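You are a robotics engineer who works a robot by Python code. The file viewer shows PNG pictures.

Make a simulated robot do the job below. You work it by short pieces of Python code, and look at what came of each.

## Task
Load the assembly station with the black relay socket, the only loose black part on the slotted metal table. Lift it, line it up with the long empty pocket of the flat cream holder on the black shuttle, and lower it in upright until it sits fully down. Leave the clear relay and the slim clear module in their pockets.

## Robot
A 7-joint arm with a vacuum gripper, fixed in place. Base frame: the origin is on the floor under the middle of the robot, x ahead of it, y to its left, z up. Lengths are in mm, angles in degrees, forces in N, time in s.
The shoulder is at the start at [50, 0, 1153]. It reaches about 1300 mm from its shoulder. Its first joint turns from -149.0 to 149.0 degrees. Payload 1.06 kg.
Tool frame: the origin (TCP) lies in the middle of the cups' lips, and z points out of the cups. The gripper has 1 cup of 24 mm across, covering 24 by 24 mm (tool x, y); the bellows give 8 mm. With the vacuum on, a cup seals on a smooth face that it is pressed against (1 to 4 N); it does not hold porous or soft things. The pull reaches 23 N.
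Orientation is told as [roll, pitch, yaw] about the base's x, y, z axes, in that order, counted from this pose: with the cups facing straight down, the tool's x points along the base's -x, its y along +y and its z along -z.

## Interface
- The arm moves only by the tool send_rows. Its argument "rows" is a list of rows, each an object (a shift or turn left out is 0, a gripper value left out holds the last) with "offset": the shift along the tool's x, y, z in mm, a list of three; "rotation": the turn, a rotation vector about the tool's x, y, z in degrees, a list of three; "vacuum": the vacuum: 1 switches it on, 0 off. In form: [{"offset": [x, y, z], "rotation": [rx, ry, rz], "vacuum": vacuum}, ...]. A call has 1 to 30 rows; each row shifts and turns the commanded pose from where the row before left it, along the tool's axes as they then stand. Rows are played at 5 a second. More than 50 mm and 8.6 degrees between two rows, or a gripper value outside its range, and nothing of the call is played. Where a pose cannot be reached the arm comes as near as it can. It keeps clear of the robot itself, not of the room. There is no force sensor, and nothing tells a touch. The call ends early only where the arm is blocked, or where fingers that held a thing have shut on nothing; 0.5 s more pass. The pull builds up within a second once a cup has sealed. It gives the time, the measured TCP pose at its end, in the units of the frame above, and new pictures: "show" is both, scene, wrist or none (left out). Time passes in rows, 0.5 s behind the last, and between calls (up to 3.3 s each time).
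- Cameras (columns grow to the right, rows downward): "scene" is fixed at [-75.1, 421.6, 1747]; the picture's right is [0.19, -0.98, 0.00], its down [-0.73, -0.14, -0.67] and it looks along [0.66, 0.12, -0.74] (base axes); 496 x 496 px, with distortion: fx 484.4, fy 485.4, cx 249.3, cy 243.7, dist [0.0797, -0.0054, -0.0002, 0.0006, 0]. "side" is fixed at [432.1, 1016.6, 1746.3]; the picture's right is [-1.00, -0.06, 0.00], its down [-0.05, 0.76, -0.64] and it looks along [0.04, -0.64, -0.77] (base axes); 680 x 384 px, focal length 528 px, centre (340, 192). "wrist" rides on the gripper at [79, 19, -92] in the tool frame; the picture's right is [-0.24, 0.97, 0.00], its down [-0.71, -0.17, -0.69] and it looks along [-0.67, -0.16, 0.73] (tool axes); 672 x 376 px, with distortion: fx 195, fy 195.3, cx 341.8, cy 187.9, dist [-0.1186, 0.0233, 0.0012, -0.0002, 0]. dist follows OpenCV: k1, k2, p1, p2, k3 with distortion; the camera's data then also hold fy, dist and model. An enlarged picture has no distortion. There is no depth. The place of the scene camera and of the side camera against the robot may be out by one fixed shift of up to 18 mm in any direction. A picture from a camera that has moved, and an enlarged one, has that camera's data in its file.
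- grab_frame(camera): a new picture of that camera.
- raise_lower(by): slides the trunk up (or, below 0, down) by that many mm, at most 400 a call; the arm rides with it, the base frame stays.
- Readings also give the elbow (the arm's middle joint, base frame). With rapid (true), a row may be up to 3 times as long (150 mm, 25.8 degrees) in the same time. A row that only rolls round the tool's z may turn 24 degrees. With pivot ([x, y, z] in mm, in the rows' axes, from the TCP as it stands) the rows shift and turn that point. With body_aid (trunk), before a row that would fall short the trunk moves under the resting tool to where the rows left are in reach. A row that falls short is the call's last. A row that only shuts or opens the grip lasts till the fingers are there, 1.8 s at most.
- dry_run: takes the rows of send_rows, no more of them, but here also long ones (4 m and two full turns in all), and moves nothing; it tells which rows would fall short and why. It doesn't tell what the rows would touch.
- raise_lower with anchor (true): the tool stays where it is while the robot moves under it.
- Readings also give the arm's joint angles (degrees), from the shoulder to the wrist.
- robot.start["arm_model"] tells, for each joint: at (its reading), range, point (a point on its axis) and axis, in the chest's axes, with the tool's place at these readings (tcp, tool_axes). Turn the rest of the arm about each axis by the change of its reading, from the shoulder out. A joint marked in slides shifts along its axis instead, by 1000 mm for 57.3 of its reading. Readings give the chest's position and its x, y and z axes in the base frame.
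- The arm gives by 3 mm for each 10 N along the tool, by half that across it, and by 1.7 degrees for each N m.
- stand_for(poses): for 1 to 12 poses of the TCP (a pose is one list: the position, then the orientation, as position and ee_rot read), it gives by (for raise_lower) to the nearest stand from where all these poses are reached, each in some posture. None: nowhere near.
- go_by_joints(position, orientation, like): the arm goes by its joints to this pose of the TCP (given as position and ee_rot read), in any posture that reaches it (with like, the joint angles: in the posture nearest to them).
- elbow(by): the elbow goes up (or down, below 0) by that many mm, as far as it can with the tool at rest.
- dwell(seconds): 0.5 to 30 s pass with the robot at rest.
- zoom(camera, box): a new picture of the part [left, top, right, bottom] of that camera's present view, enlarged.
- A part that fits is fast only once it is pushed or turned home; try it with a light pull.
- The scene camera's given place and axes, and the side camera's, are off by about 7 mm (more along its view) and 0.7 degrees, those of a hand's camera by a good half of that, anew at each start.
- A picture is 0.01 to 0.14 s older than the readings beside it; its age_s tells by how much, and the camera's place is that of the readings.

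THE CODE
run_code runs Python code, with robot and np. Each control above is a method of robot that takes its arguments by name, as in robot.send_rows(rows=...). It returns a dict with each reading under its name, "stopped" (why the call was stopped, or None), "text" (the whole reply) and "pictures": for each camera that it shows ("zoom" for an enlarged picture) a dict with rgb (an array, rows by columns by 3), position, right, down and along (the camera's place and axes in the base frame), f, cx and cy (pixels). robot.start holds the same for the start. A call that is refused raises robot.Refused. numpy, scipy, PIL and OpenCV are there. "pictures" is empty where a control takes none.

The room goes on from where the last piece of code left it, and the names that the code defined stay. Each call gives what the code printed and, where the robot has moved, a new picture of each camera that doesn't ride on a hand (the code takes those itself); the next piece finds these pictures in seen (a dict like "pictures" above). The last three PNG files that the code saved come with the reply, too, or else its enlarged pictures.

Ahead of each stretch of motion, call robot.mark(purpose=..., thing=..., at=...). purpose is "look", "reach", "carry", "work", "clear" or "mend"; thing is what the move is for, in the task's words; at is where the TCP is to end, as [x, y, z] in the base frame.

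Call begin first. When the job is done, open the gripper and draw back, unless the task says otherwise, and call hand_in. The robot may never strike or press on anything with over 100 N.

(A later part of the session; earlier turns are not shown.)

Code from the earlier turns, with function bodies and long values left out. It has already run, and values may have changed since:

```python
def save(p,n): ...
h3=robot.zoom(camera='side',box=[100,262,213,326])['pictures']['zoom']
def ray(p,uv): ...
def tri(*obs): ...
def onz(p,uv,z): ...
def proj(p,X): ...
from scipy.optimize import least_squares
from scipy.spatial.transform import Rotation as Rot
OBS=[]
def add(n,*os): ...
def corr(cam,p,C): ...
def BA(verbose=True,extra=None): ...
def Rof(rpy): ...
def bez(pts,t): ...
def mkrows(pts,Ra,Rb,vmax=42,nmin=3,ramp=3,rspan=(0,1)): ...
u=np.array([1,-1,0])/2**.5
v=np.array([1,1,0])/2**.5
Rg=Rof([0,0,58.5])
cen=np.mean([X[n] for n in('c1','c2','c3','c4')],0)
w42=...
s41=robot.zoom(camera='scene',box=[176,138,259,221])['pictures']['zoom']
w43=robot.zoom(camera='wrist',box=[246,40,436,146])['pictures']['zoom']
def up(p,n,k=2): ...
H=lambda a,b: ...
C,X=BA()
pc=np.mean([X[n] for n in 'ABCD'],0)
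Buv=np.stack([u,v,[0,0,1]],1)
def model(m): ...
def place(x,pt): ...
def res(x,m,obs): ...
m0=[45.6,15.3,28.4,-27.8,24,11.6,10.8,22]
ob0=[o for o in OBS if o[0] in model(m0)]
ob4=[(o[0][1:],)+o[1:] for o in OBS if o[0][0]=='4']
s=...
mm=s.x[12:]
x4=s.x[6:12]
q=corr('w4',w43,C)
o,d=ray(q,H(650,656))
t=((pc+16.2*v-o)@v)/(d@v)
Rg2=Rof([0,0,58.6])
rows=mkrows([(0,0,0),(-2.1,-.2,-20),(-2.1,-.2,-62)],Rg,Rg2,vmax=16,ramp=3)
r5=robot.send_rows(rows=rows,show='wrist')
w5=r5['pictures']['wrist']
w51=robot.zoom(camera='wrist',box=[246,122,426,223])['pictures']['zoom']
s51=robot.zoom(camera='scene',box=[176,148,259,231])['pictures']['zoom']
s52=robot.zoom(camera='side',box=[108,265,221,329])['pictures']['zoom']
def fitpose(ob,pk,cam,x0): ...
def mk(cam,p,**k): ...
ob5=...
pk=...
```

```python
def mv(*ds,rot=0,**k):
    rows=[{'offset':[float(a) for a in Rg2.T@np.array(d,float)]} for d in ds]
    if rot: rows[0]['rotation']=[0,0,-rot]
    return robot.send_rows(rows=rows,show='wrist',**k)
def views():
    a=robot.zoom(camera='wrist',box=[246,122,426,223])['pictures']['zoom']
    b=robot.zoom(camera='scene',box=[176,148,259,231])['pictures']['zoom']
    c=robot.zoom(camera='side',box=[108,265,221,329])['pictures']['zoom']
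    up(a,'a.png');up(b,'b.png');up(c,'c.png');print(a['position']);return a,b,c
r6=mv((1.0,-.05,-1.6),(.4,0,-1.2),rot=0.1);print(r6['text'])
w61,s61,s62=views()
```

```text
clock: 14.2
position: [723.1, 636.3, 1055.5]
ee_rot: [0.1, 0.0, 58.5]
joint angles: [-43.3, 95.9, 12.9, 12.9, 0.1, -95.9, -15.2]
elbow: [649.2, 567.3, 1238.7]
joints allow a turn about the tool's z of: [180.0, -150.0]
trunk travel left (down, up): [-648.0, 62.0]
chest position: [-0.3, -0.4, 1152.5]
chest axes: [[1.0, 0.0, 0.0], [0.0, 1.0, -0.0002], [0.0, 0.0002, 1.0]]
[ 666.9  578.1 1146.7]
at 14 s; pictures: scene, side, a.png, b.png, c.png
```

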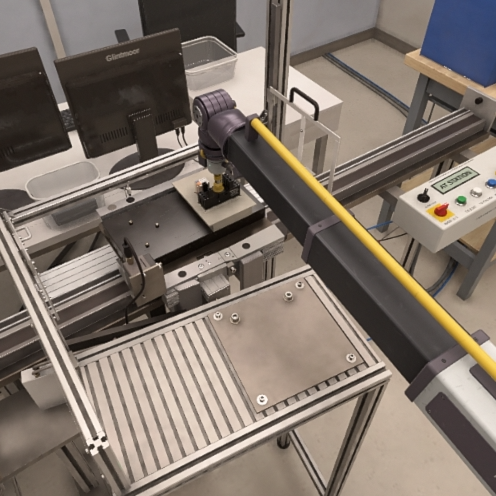

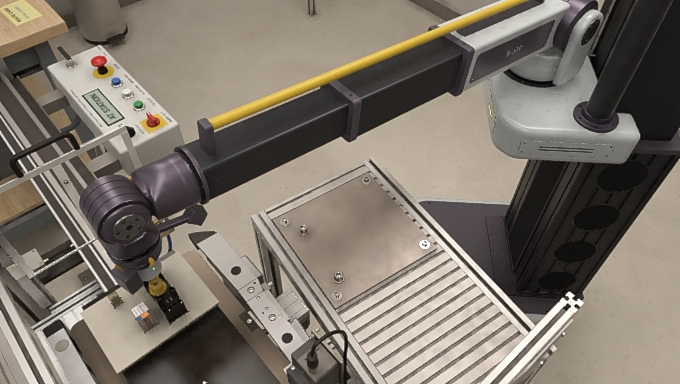

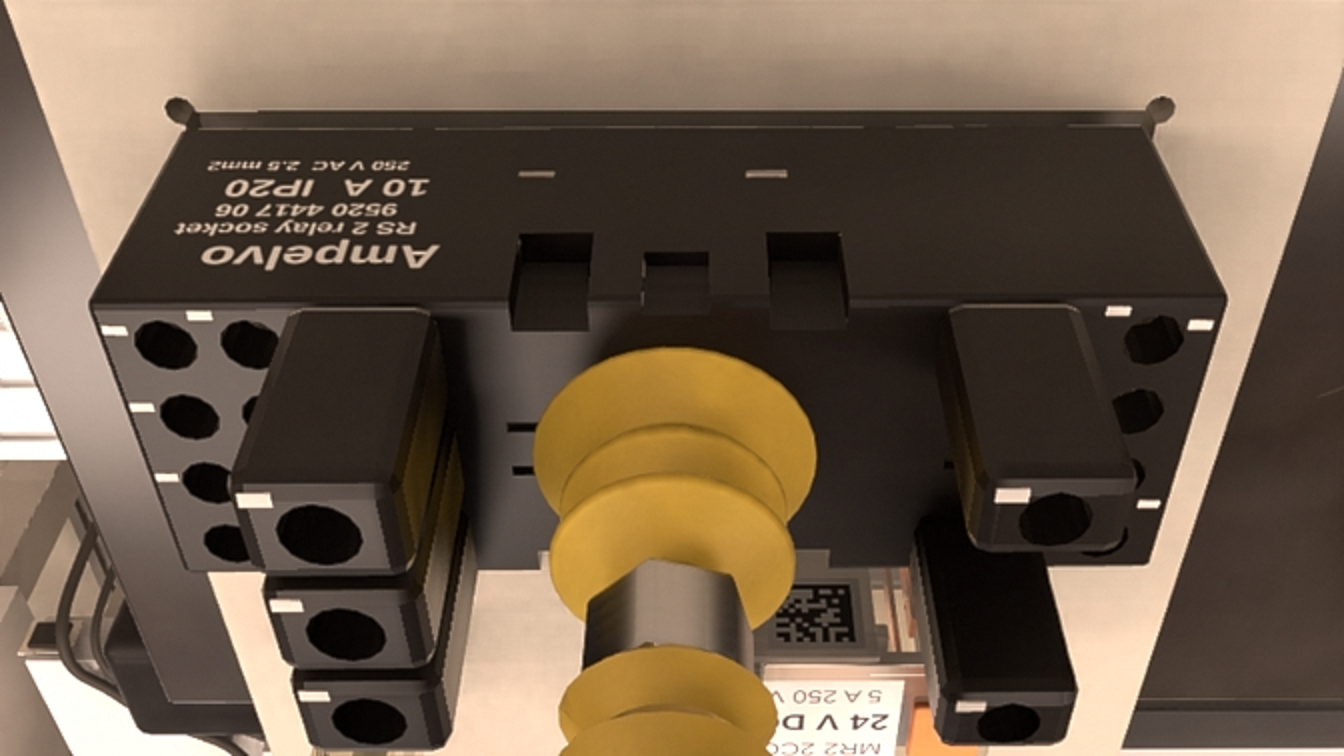

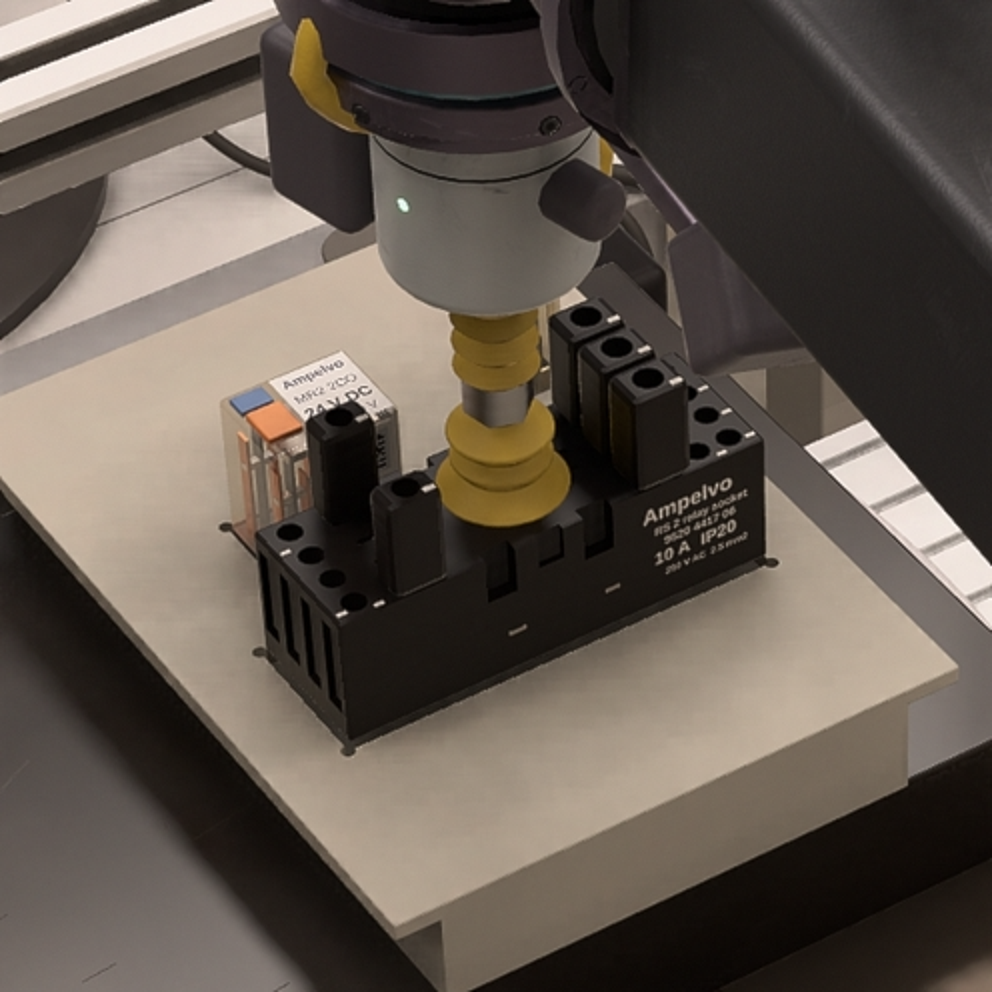

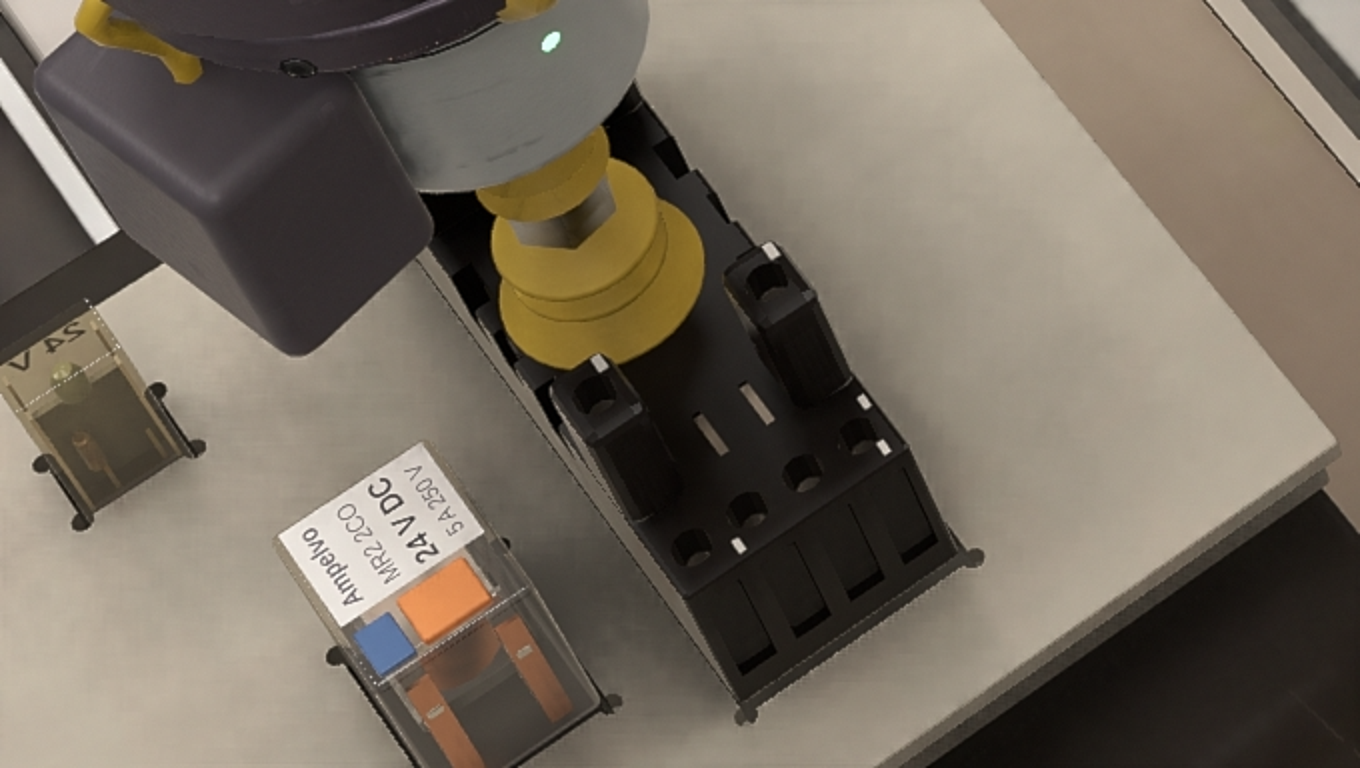

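```python
ob6=mk('w6',w61,c4=(89,302),c2=(1228,296),c1=(1147,564),c3=(186,571),d4=(181,130),d2=(1144,127),t5=(319,535),t4=(346,634),t3=(369,721),t2=(1056,519),t1=(1009,722))\
 +mk('scene',s61,c1=(255,533),c2=(340,627),c4=(763,436),d1=(267,647),d2=(349,742),d4=(764,554),t1=(339,416),t2=(407,488),t3=(586,316),t4=(618,346),t5=(649,378))\
 +mk('side',s62,c1=(684,596),c2=(907,444),d1=(741,703),d2=(957,554),t1=(594,393),t2=(765,279))
pk=[(n,c,p,np.array(H(*uv))) for n,c,p,uv in [('C','w6',w61,(179,110.5)),('D','w6',w61,(1161,110)),('A','scene',s61,(260,652)),('D','scene',s61,(348,750)),('C','scene',s61,(771,562)),('A','side',s62,(745,715)),('D','side',s62,(973,557))]]
x6=fitpose(ob6,pk,'w6',[0,0,31,0,0,0])
```

```text
pose [ 0.25  0.23 29.73  0.24 -0.56 -0.11] cam [ 0.2  -1.6  -0.63  0.05  0.03  0.07] rms 0.6625320211061722
[-0.82  1.1   0.68  1.05  0.67  0.17 -0.47  0.52  0.8  -0.04  0.22 -0.27  0.23 -0.87  0.09  0.24  0.24  0.85 -0.88 -0.3  -1.16  0.8   0.12  0.01
  0.18 -0.14  0.32  1.7   0.22  0.36  1.05 -0.3   0.96  0.03  0.82  0.81 -0.03 -0.01 -0.05  0.36 -0.46  0.88 -0.19  0.59  0.66  0.39  0.3   1.34
  0.14 -0.84 -0.23 -0.18 -0.03  0.04  0.73  0.51  0.81 -1.02 -0.48 -0.53 -0.35  0.51  0.48  2.05  0.47  1.62 -0.29  0.28  0.16  1.04  0.2  -1.6
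 -0.63  0.59  0.43  0.9 ]
d1 [-45.08  15.72   0.87]
d2 [-45.13 -14.83   0.74]
d3 [46.19 15.54  1.77]
d4 [ 46.13 -15.01   1.64]
bottom centre xyz [ 0.63 -0.12  1.25]
at 14 s; pictures: none, as the robot has not moved
```

```python
r7=mv((-.4,.05,-1.2),(0,0,-2.2),(0,0,-2.4),(0,0,-1.6),(0,0,-.8));print(r7['text'])
w71,s71,s72=views()
```

```text
clock: 15.3
position: [723.4, 634.5, 1048.6]
ee_rot: [0.2, -0.1, 58.5]
joint angles: [-43.3, 95.6, 12.9, 12.9, 0.2, -95.5, -15.2]
elbow: [651.2, 569.3, 1233.3]
joints allow a turn about the tool's z of: [180.0, -150.0]
trunk travel left (down, up): [-648.0, 62.0]
chest position: [-0.7, -0.7, 1152.7]
chest axes: [[1.0, 0.0002, 0.0003], [-0.0002, 1.0, 0.0001], [-0.0003, -0.0001, 1.0]]
[ 664.5  577.2 1141.8]
at 15 s; pictures: scene, side, a.png, b.png, c.png
```

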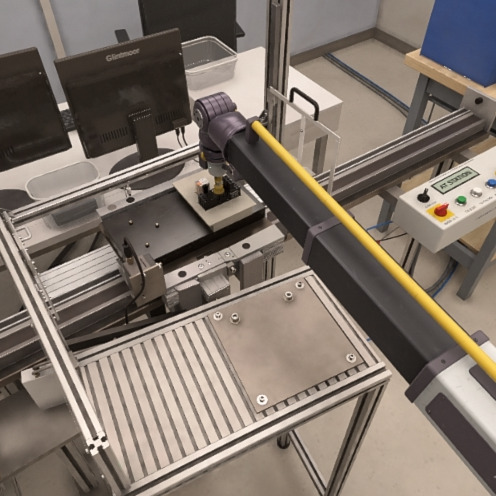

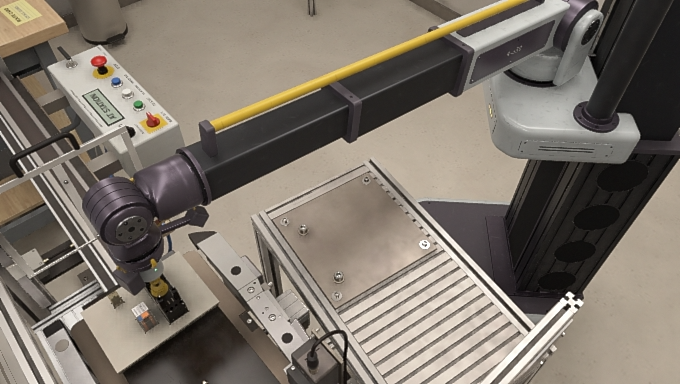

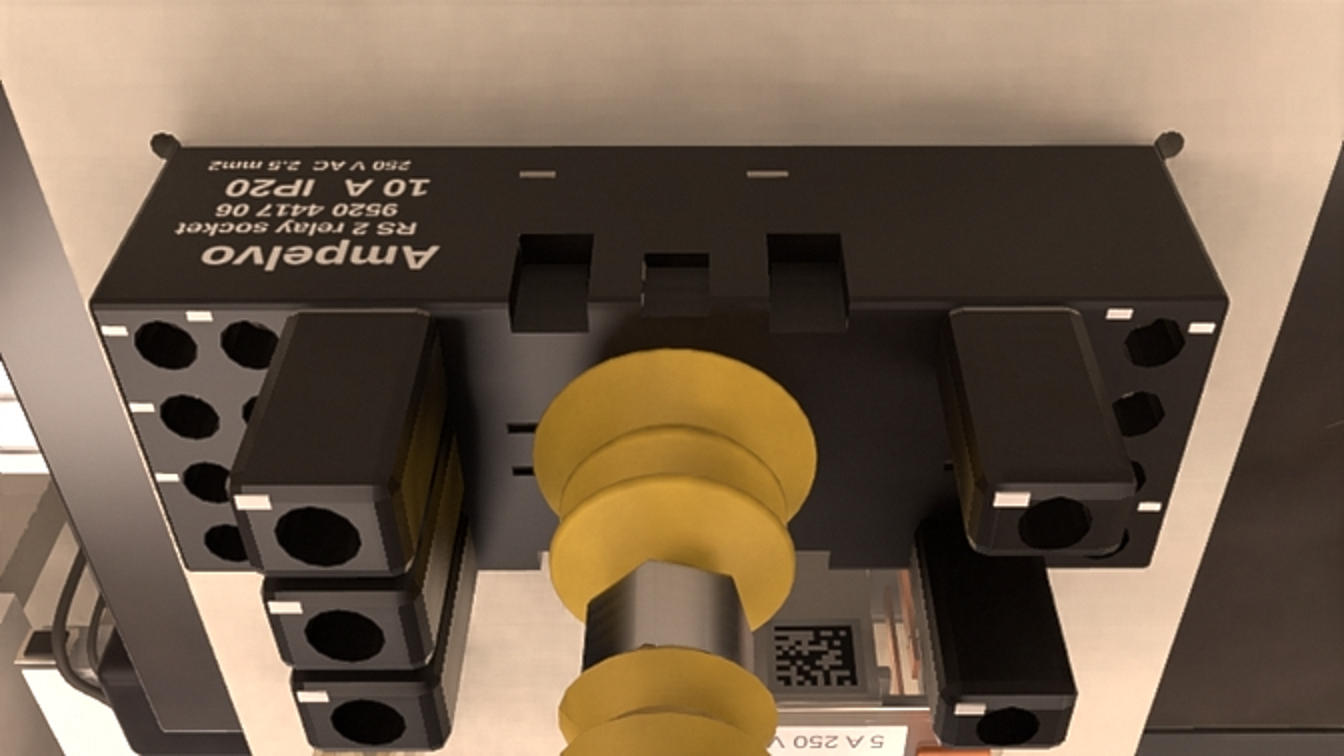

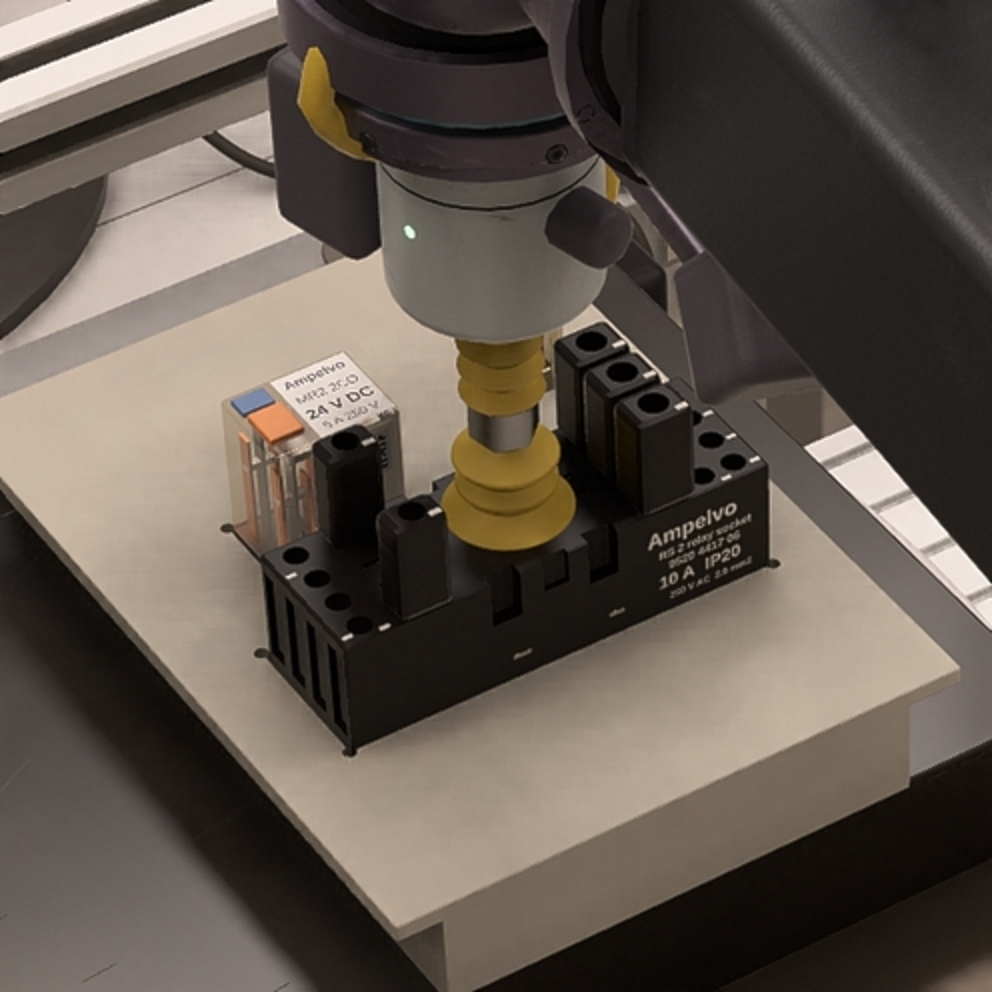

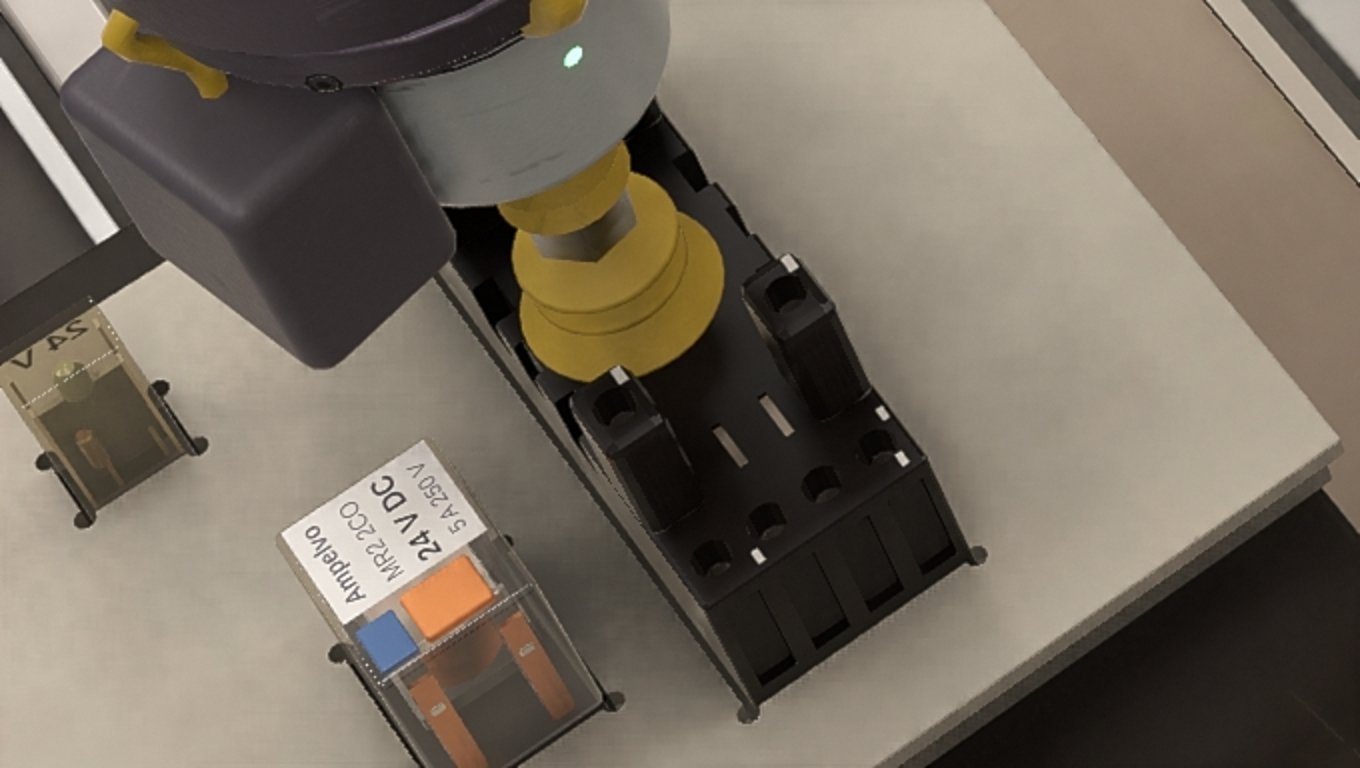

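```python
ob7=mk('w7',w71,c4=(89,302),c2=(1229,299),c1=(1148,566),c3=(186,571),t5=(318,536),t4=(345,635),t3=(368,721),t2=(1055,523),t1=(1008,725))\
 +mk('scene',s71,c1=(261,556),c2=(345,650),c4=(768,460),t1=(345,440),t2=(412,512),t3=(591,341),t4=(623,372),t5=(654,403))\
 +mk('side',s72,c1=(704,606),c2=(926,456),t1=(614,405),t2=(784,291))
pk=[(n,c,p,np.array(H(*uv))) for n,c,p,uv in [('C','w7',w71,(165,146)),('D','w7',w71,(1169,144)),('A','scene',s71,(261,653)),('D','scene',s71,(349,751)),('C','scene',s71,(773,563)),('A','side',s72,(748,713)),('D','side',s72,(976,555))]]
Xold={k:a.copy() for k,a in X.items()}
for n in 'AD': print(n,tri(*[(corr(c,p,C),uv) for m,c,p,uv in pk if m==n and c!='w7'])[0]-X[n])
for n in 'ABCD': X[n]=X[n]-0.5*v
x7=fitpose(ob7,pk,'w7',[0,0,25,0,0,0])
```

```text
A [-0.32 -0.33  0.12]
D [-0.39 -0.23  0.49]
pose [ 0.14 -1.29 25.   -0.07 -0.24 -0.18] cam [-0.82 -0.95 -0.07  0.03  0.03  0.05] rms 0.7288290923081273
[-1.03  0.99  0.87  0.84  0.4  -0.06 -0.43 -0.16  0.03 -0.5  -0.    0.26  0.22  1.03 -0.74 -0.34 -1.17  0.51 -0.17  0.21  0.23 -0.16 -0.    2.21
  0.62  0.68  0.14 -0.32  0.01  0.32 -0.46  0.27 -0.25  0.39  0.99  0.61  0.31  0.64  0.12 -0.07  0.72  0.44  1.13 -0.64 -0.3  -0.58  0.08  1.14
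  0.97  2.74 -0.2   2.18  0.42 -0.32  0.73  0.55 -0.82 -0.95 -0.07  0.4   0.34  0.57]
d1 [-45.33  14.09  -3.69]
d2 [-45.42 -16.45  -3.65]
d3 [45.95 13.81 -3.3 ]
d4 [ 45.85 -16.74  -3.27]
bottom centre xyz [-0.75 -1.12 -3.48]
at 15 s; pictures: none, as the robot has not moved
```

```python
from scipy.ndimage import map_coordinates
def prof(cam,p,base,dirn,span,zs):
    q=corr(cam,p,C);g=p['rgb'].astype(float).mean(2);out=[]
    for z in zs:
        uv=proj(q,np.array([base+dirn*t+np.array([0,0,z]) for t in np.linspace(-span,span,60)]))-0.5
        out.append(map_coordinates(g,[uv[:,1],uv[:,0]],order=1).mean())
    return np.array(out)
zs=np.arange(1.5,-6.1,-.25);print(zs)
for nm,cam,p,b,dn,sp in [('wrist far','w4',w42,pc+16.2*v,u,35),('scene far','scene',s41,pc+16.2*v,u,35),('scene end','scene',s41,pc+46.5*u,v,9),('side end','side',h3,pc+46.5*u,v,10)]:
    print(nm,prof(cam,p,b,dn,sp,zs).round().astype(int))
q=corr('w7',w71,C)
for uv in [H(300,147),H(660,146),H(1100,145)]:
    o,d=ray(q,uv);a=place(x7,(0,-mm[1],-mm[2]));t=((a-o)@v)/(d@v);print('rim above socket bottom',(o+t*d-a)[2])
```

```text
[ 1.5   1.25  1.    0.75  0.5   0.25  0.   -0.25 -0.5  -0.75 -1.   -1.25 -1.5  -1.75 -2.   -2.25 -2.5  -2.75 -3.   -3.25 -3.5  -3.75 -4.   -4.25
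 -4.5  -4.75 -5.   -5.25 -5.5  -5.75 -6.  ]
wrist far [186 188 190 185 178 150 115  97  98  98  99 101 101 102 101  99  98  98  98 104 112 122 133 140 142 143 144 145 146 147 149]
scene far [158 158 160 163 162 147 119  92  78  77  78  79  79  78  78  77  77  76  75  73  75  83  97 110 116 117 118 118 120 122 124]
scene end [174 176 178 172 153 125  96  74  65  64  66  67  67  67  66  65  63  62  63  68  78  91 102 110 113 113 113 113 114 115 117]
side end [193 193 195 198 199 184 143 103  87  87  89  89  89  89  88  87  87  86  85  83  84  95 114 128 132 132 133 135 137 140 143]
rim above socket bottom 3.583298689438834
rim above socket bottom 3.554970501023945
rim above socket bottom 3.561661603749144
at 15 s; pictures: none, as the robot has not moved
```

```python
robot.mark(purpose='clear',thing='black relay socket',at=[722.5,635.0,1165.0])
rows=[{'vacuum':0}]+[{'offset':[0,0,0]}]*3+[{'offset':[0,0,-d]} for d in (2,5,10,18,26,26,19,10,4)]
r8=robot.send_rows(rows=rows,show='wrist');print(r8['text'])
w81=robot.zoom(camera='wrist',box=[266,62,406,141])['pictures']['zoom']
s81=robot.zoom(camera='scene',box=[176,148,259,231])['pictures']['zoom']
s82=robot.zoom(camera='side',box=[108,265,221,329])['pictures']['zoom']
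up(w81,'a.png');up(s81,'b.png');up(s82,'c.png')
```

```text
clock: 18.7
position: [722.0, 636.3, 1166.4]
ee_rot: [0.2, -0.1, 58.5]
joint angles: [-43.4, 102.6, 13.4, 13.4, 0.2, -102.6, -15.1]
elbow: [649.5, 564.0, 1338.7]
joints allow a turn about the tool's z of: [180.0, -150.0]
trunk travel left (down, up): [-648.0, 62.0]
chest position: [-0.3, -0.4, 1152.5]
chest axes: [[1.0, 0.0, 0.0], [0.0, 1.0, -0.0002], [0.0, 0.0002, 1.0]]
at 19 s; pictures: scene, side, a.png, b.png, c.png
```

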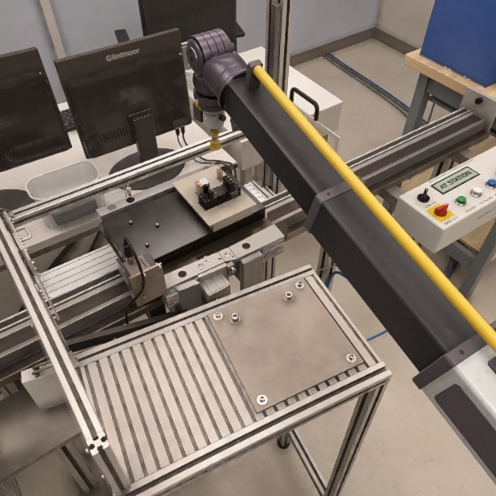

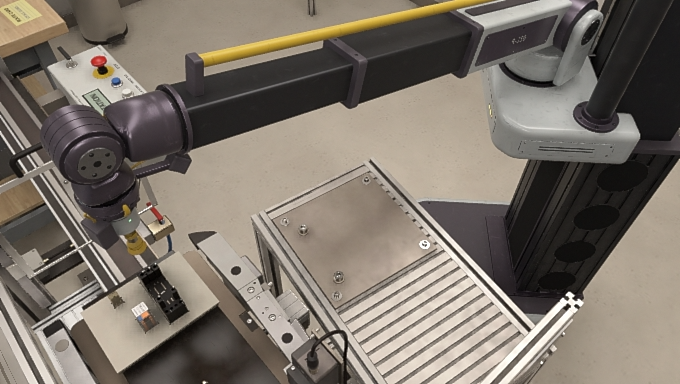

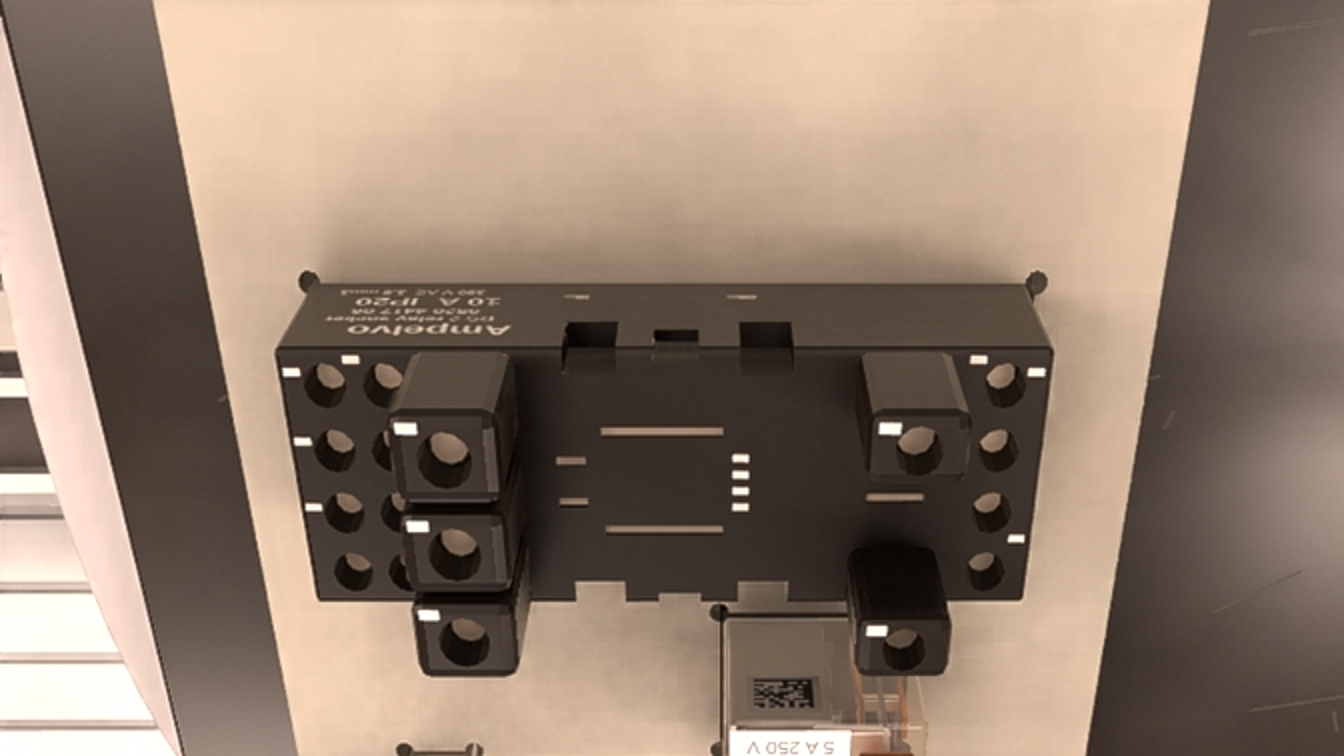

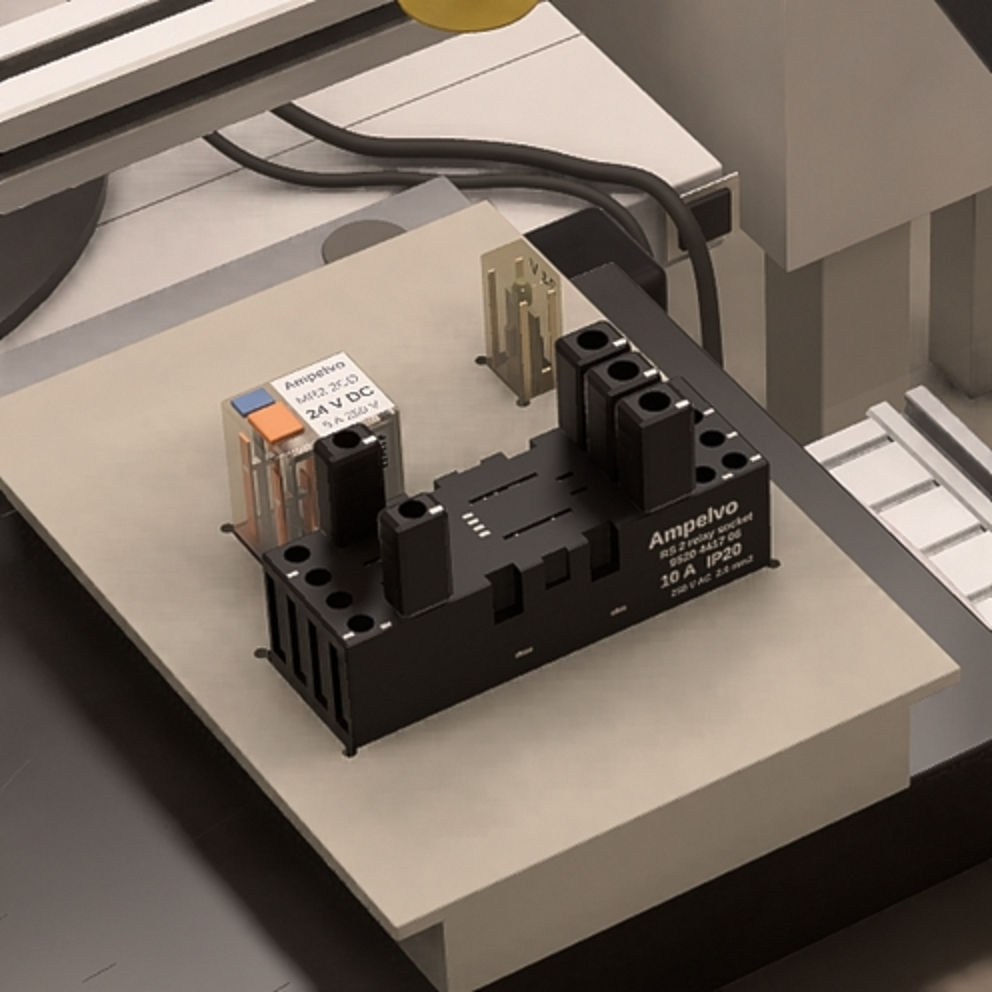

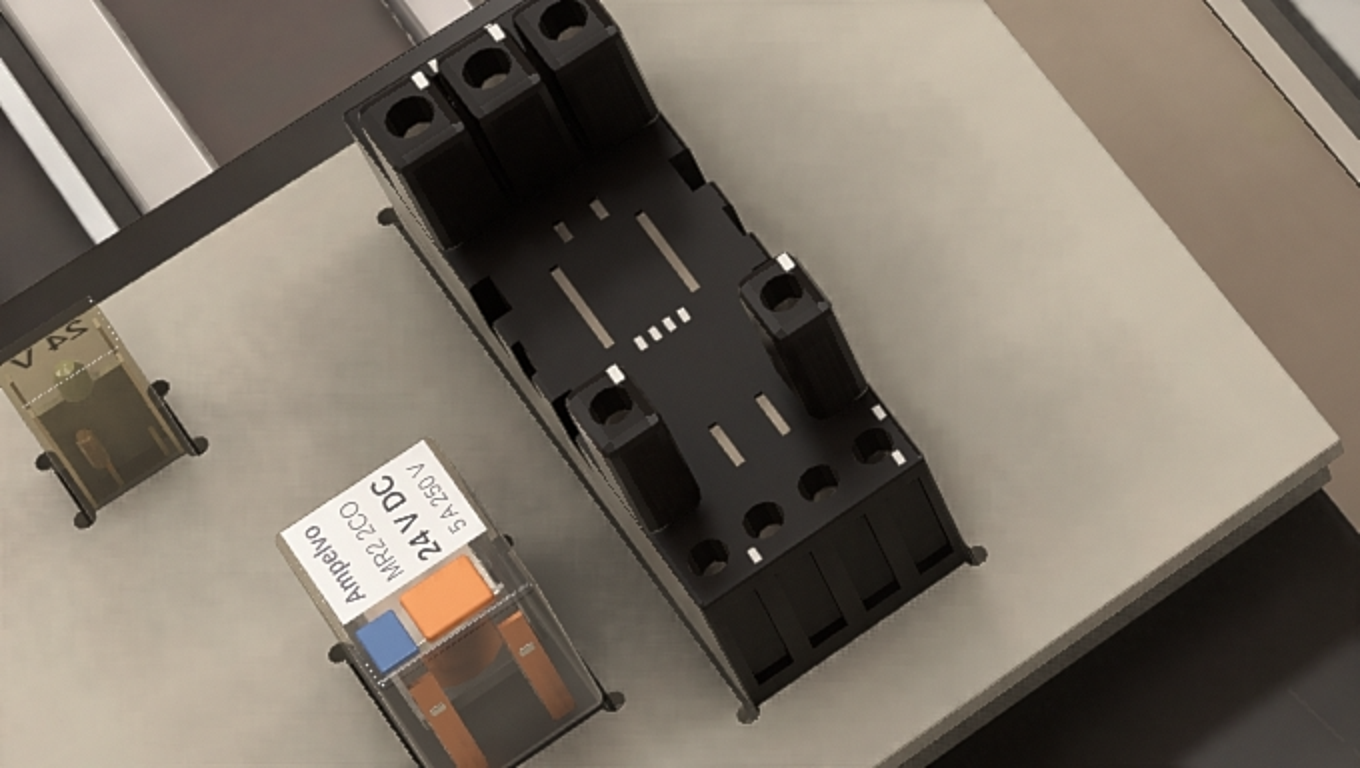

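```python
ob8=mk('w8',w81,c4=(276,349),c2=(1053,349),c1=(1023,600),c3=(317,601),t5=(445,460),t4=(455,554),t3=(464,642),t2=(919,451),t1=(903,648))\
 +mk('scene',s81,c1=(262,555),c2=(346,649),c4=(769,459),t1=(346,439),t2=(413,510),t3=(592,340),t4=(624,370),t5=(655,401))\
 +mk('side',s82,c1=(701,605),c2=(923,455),c3=(345,115),t1=(610,404),t2=(781,290),t3=(409,116),t4=(486,67),t5=(562,19))
pk=[(n,c,p,np.array(H(*uv))) for n,c,p,uv in [('C','w8',w81,(308,282)),('D','w8',w81,(1037,283)),('A','scene',s81,(261,653)),('D','scene',s81,(349,751)),('C','scene',s81,(773,563)),('A','side',s82,(748,713)),('D','side',s82,(976,555)),('B','side',s82,(388,216))]]
x8=fitpose(ob8,pk,'w8',[0,0,25,0,0,0])
```

```text
pose [ 0.56 -0.98 25.02 -0.16 -0.16 -0.05] cam [-1.57 -2.39  0.13  0.1   0.   -0.06] rms 0.7752263602375162
[-0.6   0.62  0.48  0.42 -0.59 -0.45  0.35 -0.25 -0.31 -0.11 -0.02  0.65  0.37  0.87 -0.32 -0.12 -0.27  0.98 -0.05 -0.12  0.5  -0.69 -0.1   1.71
  0.72  0.24  0.36 -0.42 -0.09 -0.1  -0.51  0.28 -0.25  0.32  0.89  0.4   0.03  0.15 -0.66 -0.97  0.16 -0.17  0.13  0.12  0.09  0.32  0.56  0.17
  1.09 -0.21  0.86 -0.3  -0.61 -1.11  0.08  1.14  0.97  2.74 -0.2   2.18  0.42 -0.32  0.73  0.55  1.48  0.95 -1.57 -2.39  0.13  1.29  0.02 -0.73]
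d1 [-44.99  14.25  -3.62]
d2 [-45.01 -16.3   -3.54]
d3 [46.29 14.17 -3.37]
d4 [ 46.26 -16.37  -3.29]
bottom centre xyz [-0.3  -1.2  -3.45]
at 19 s; pictures: none, as the robot has not moved
```

Request:
hand_in()

```text
Handed in.
```

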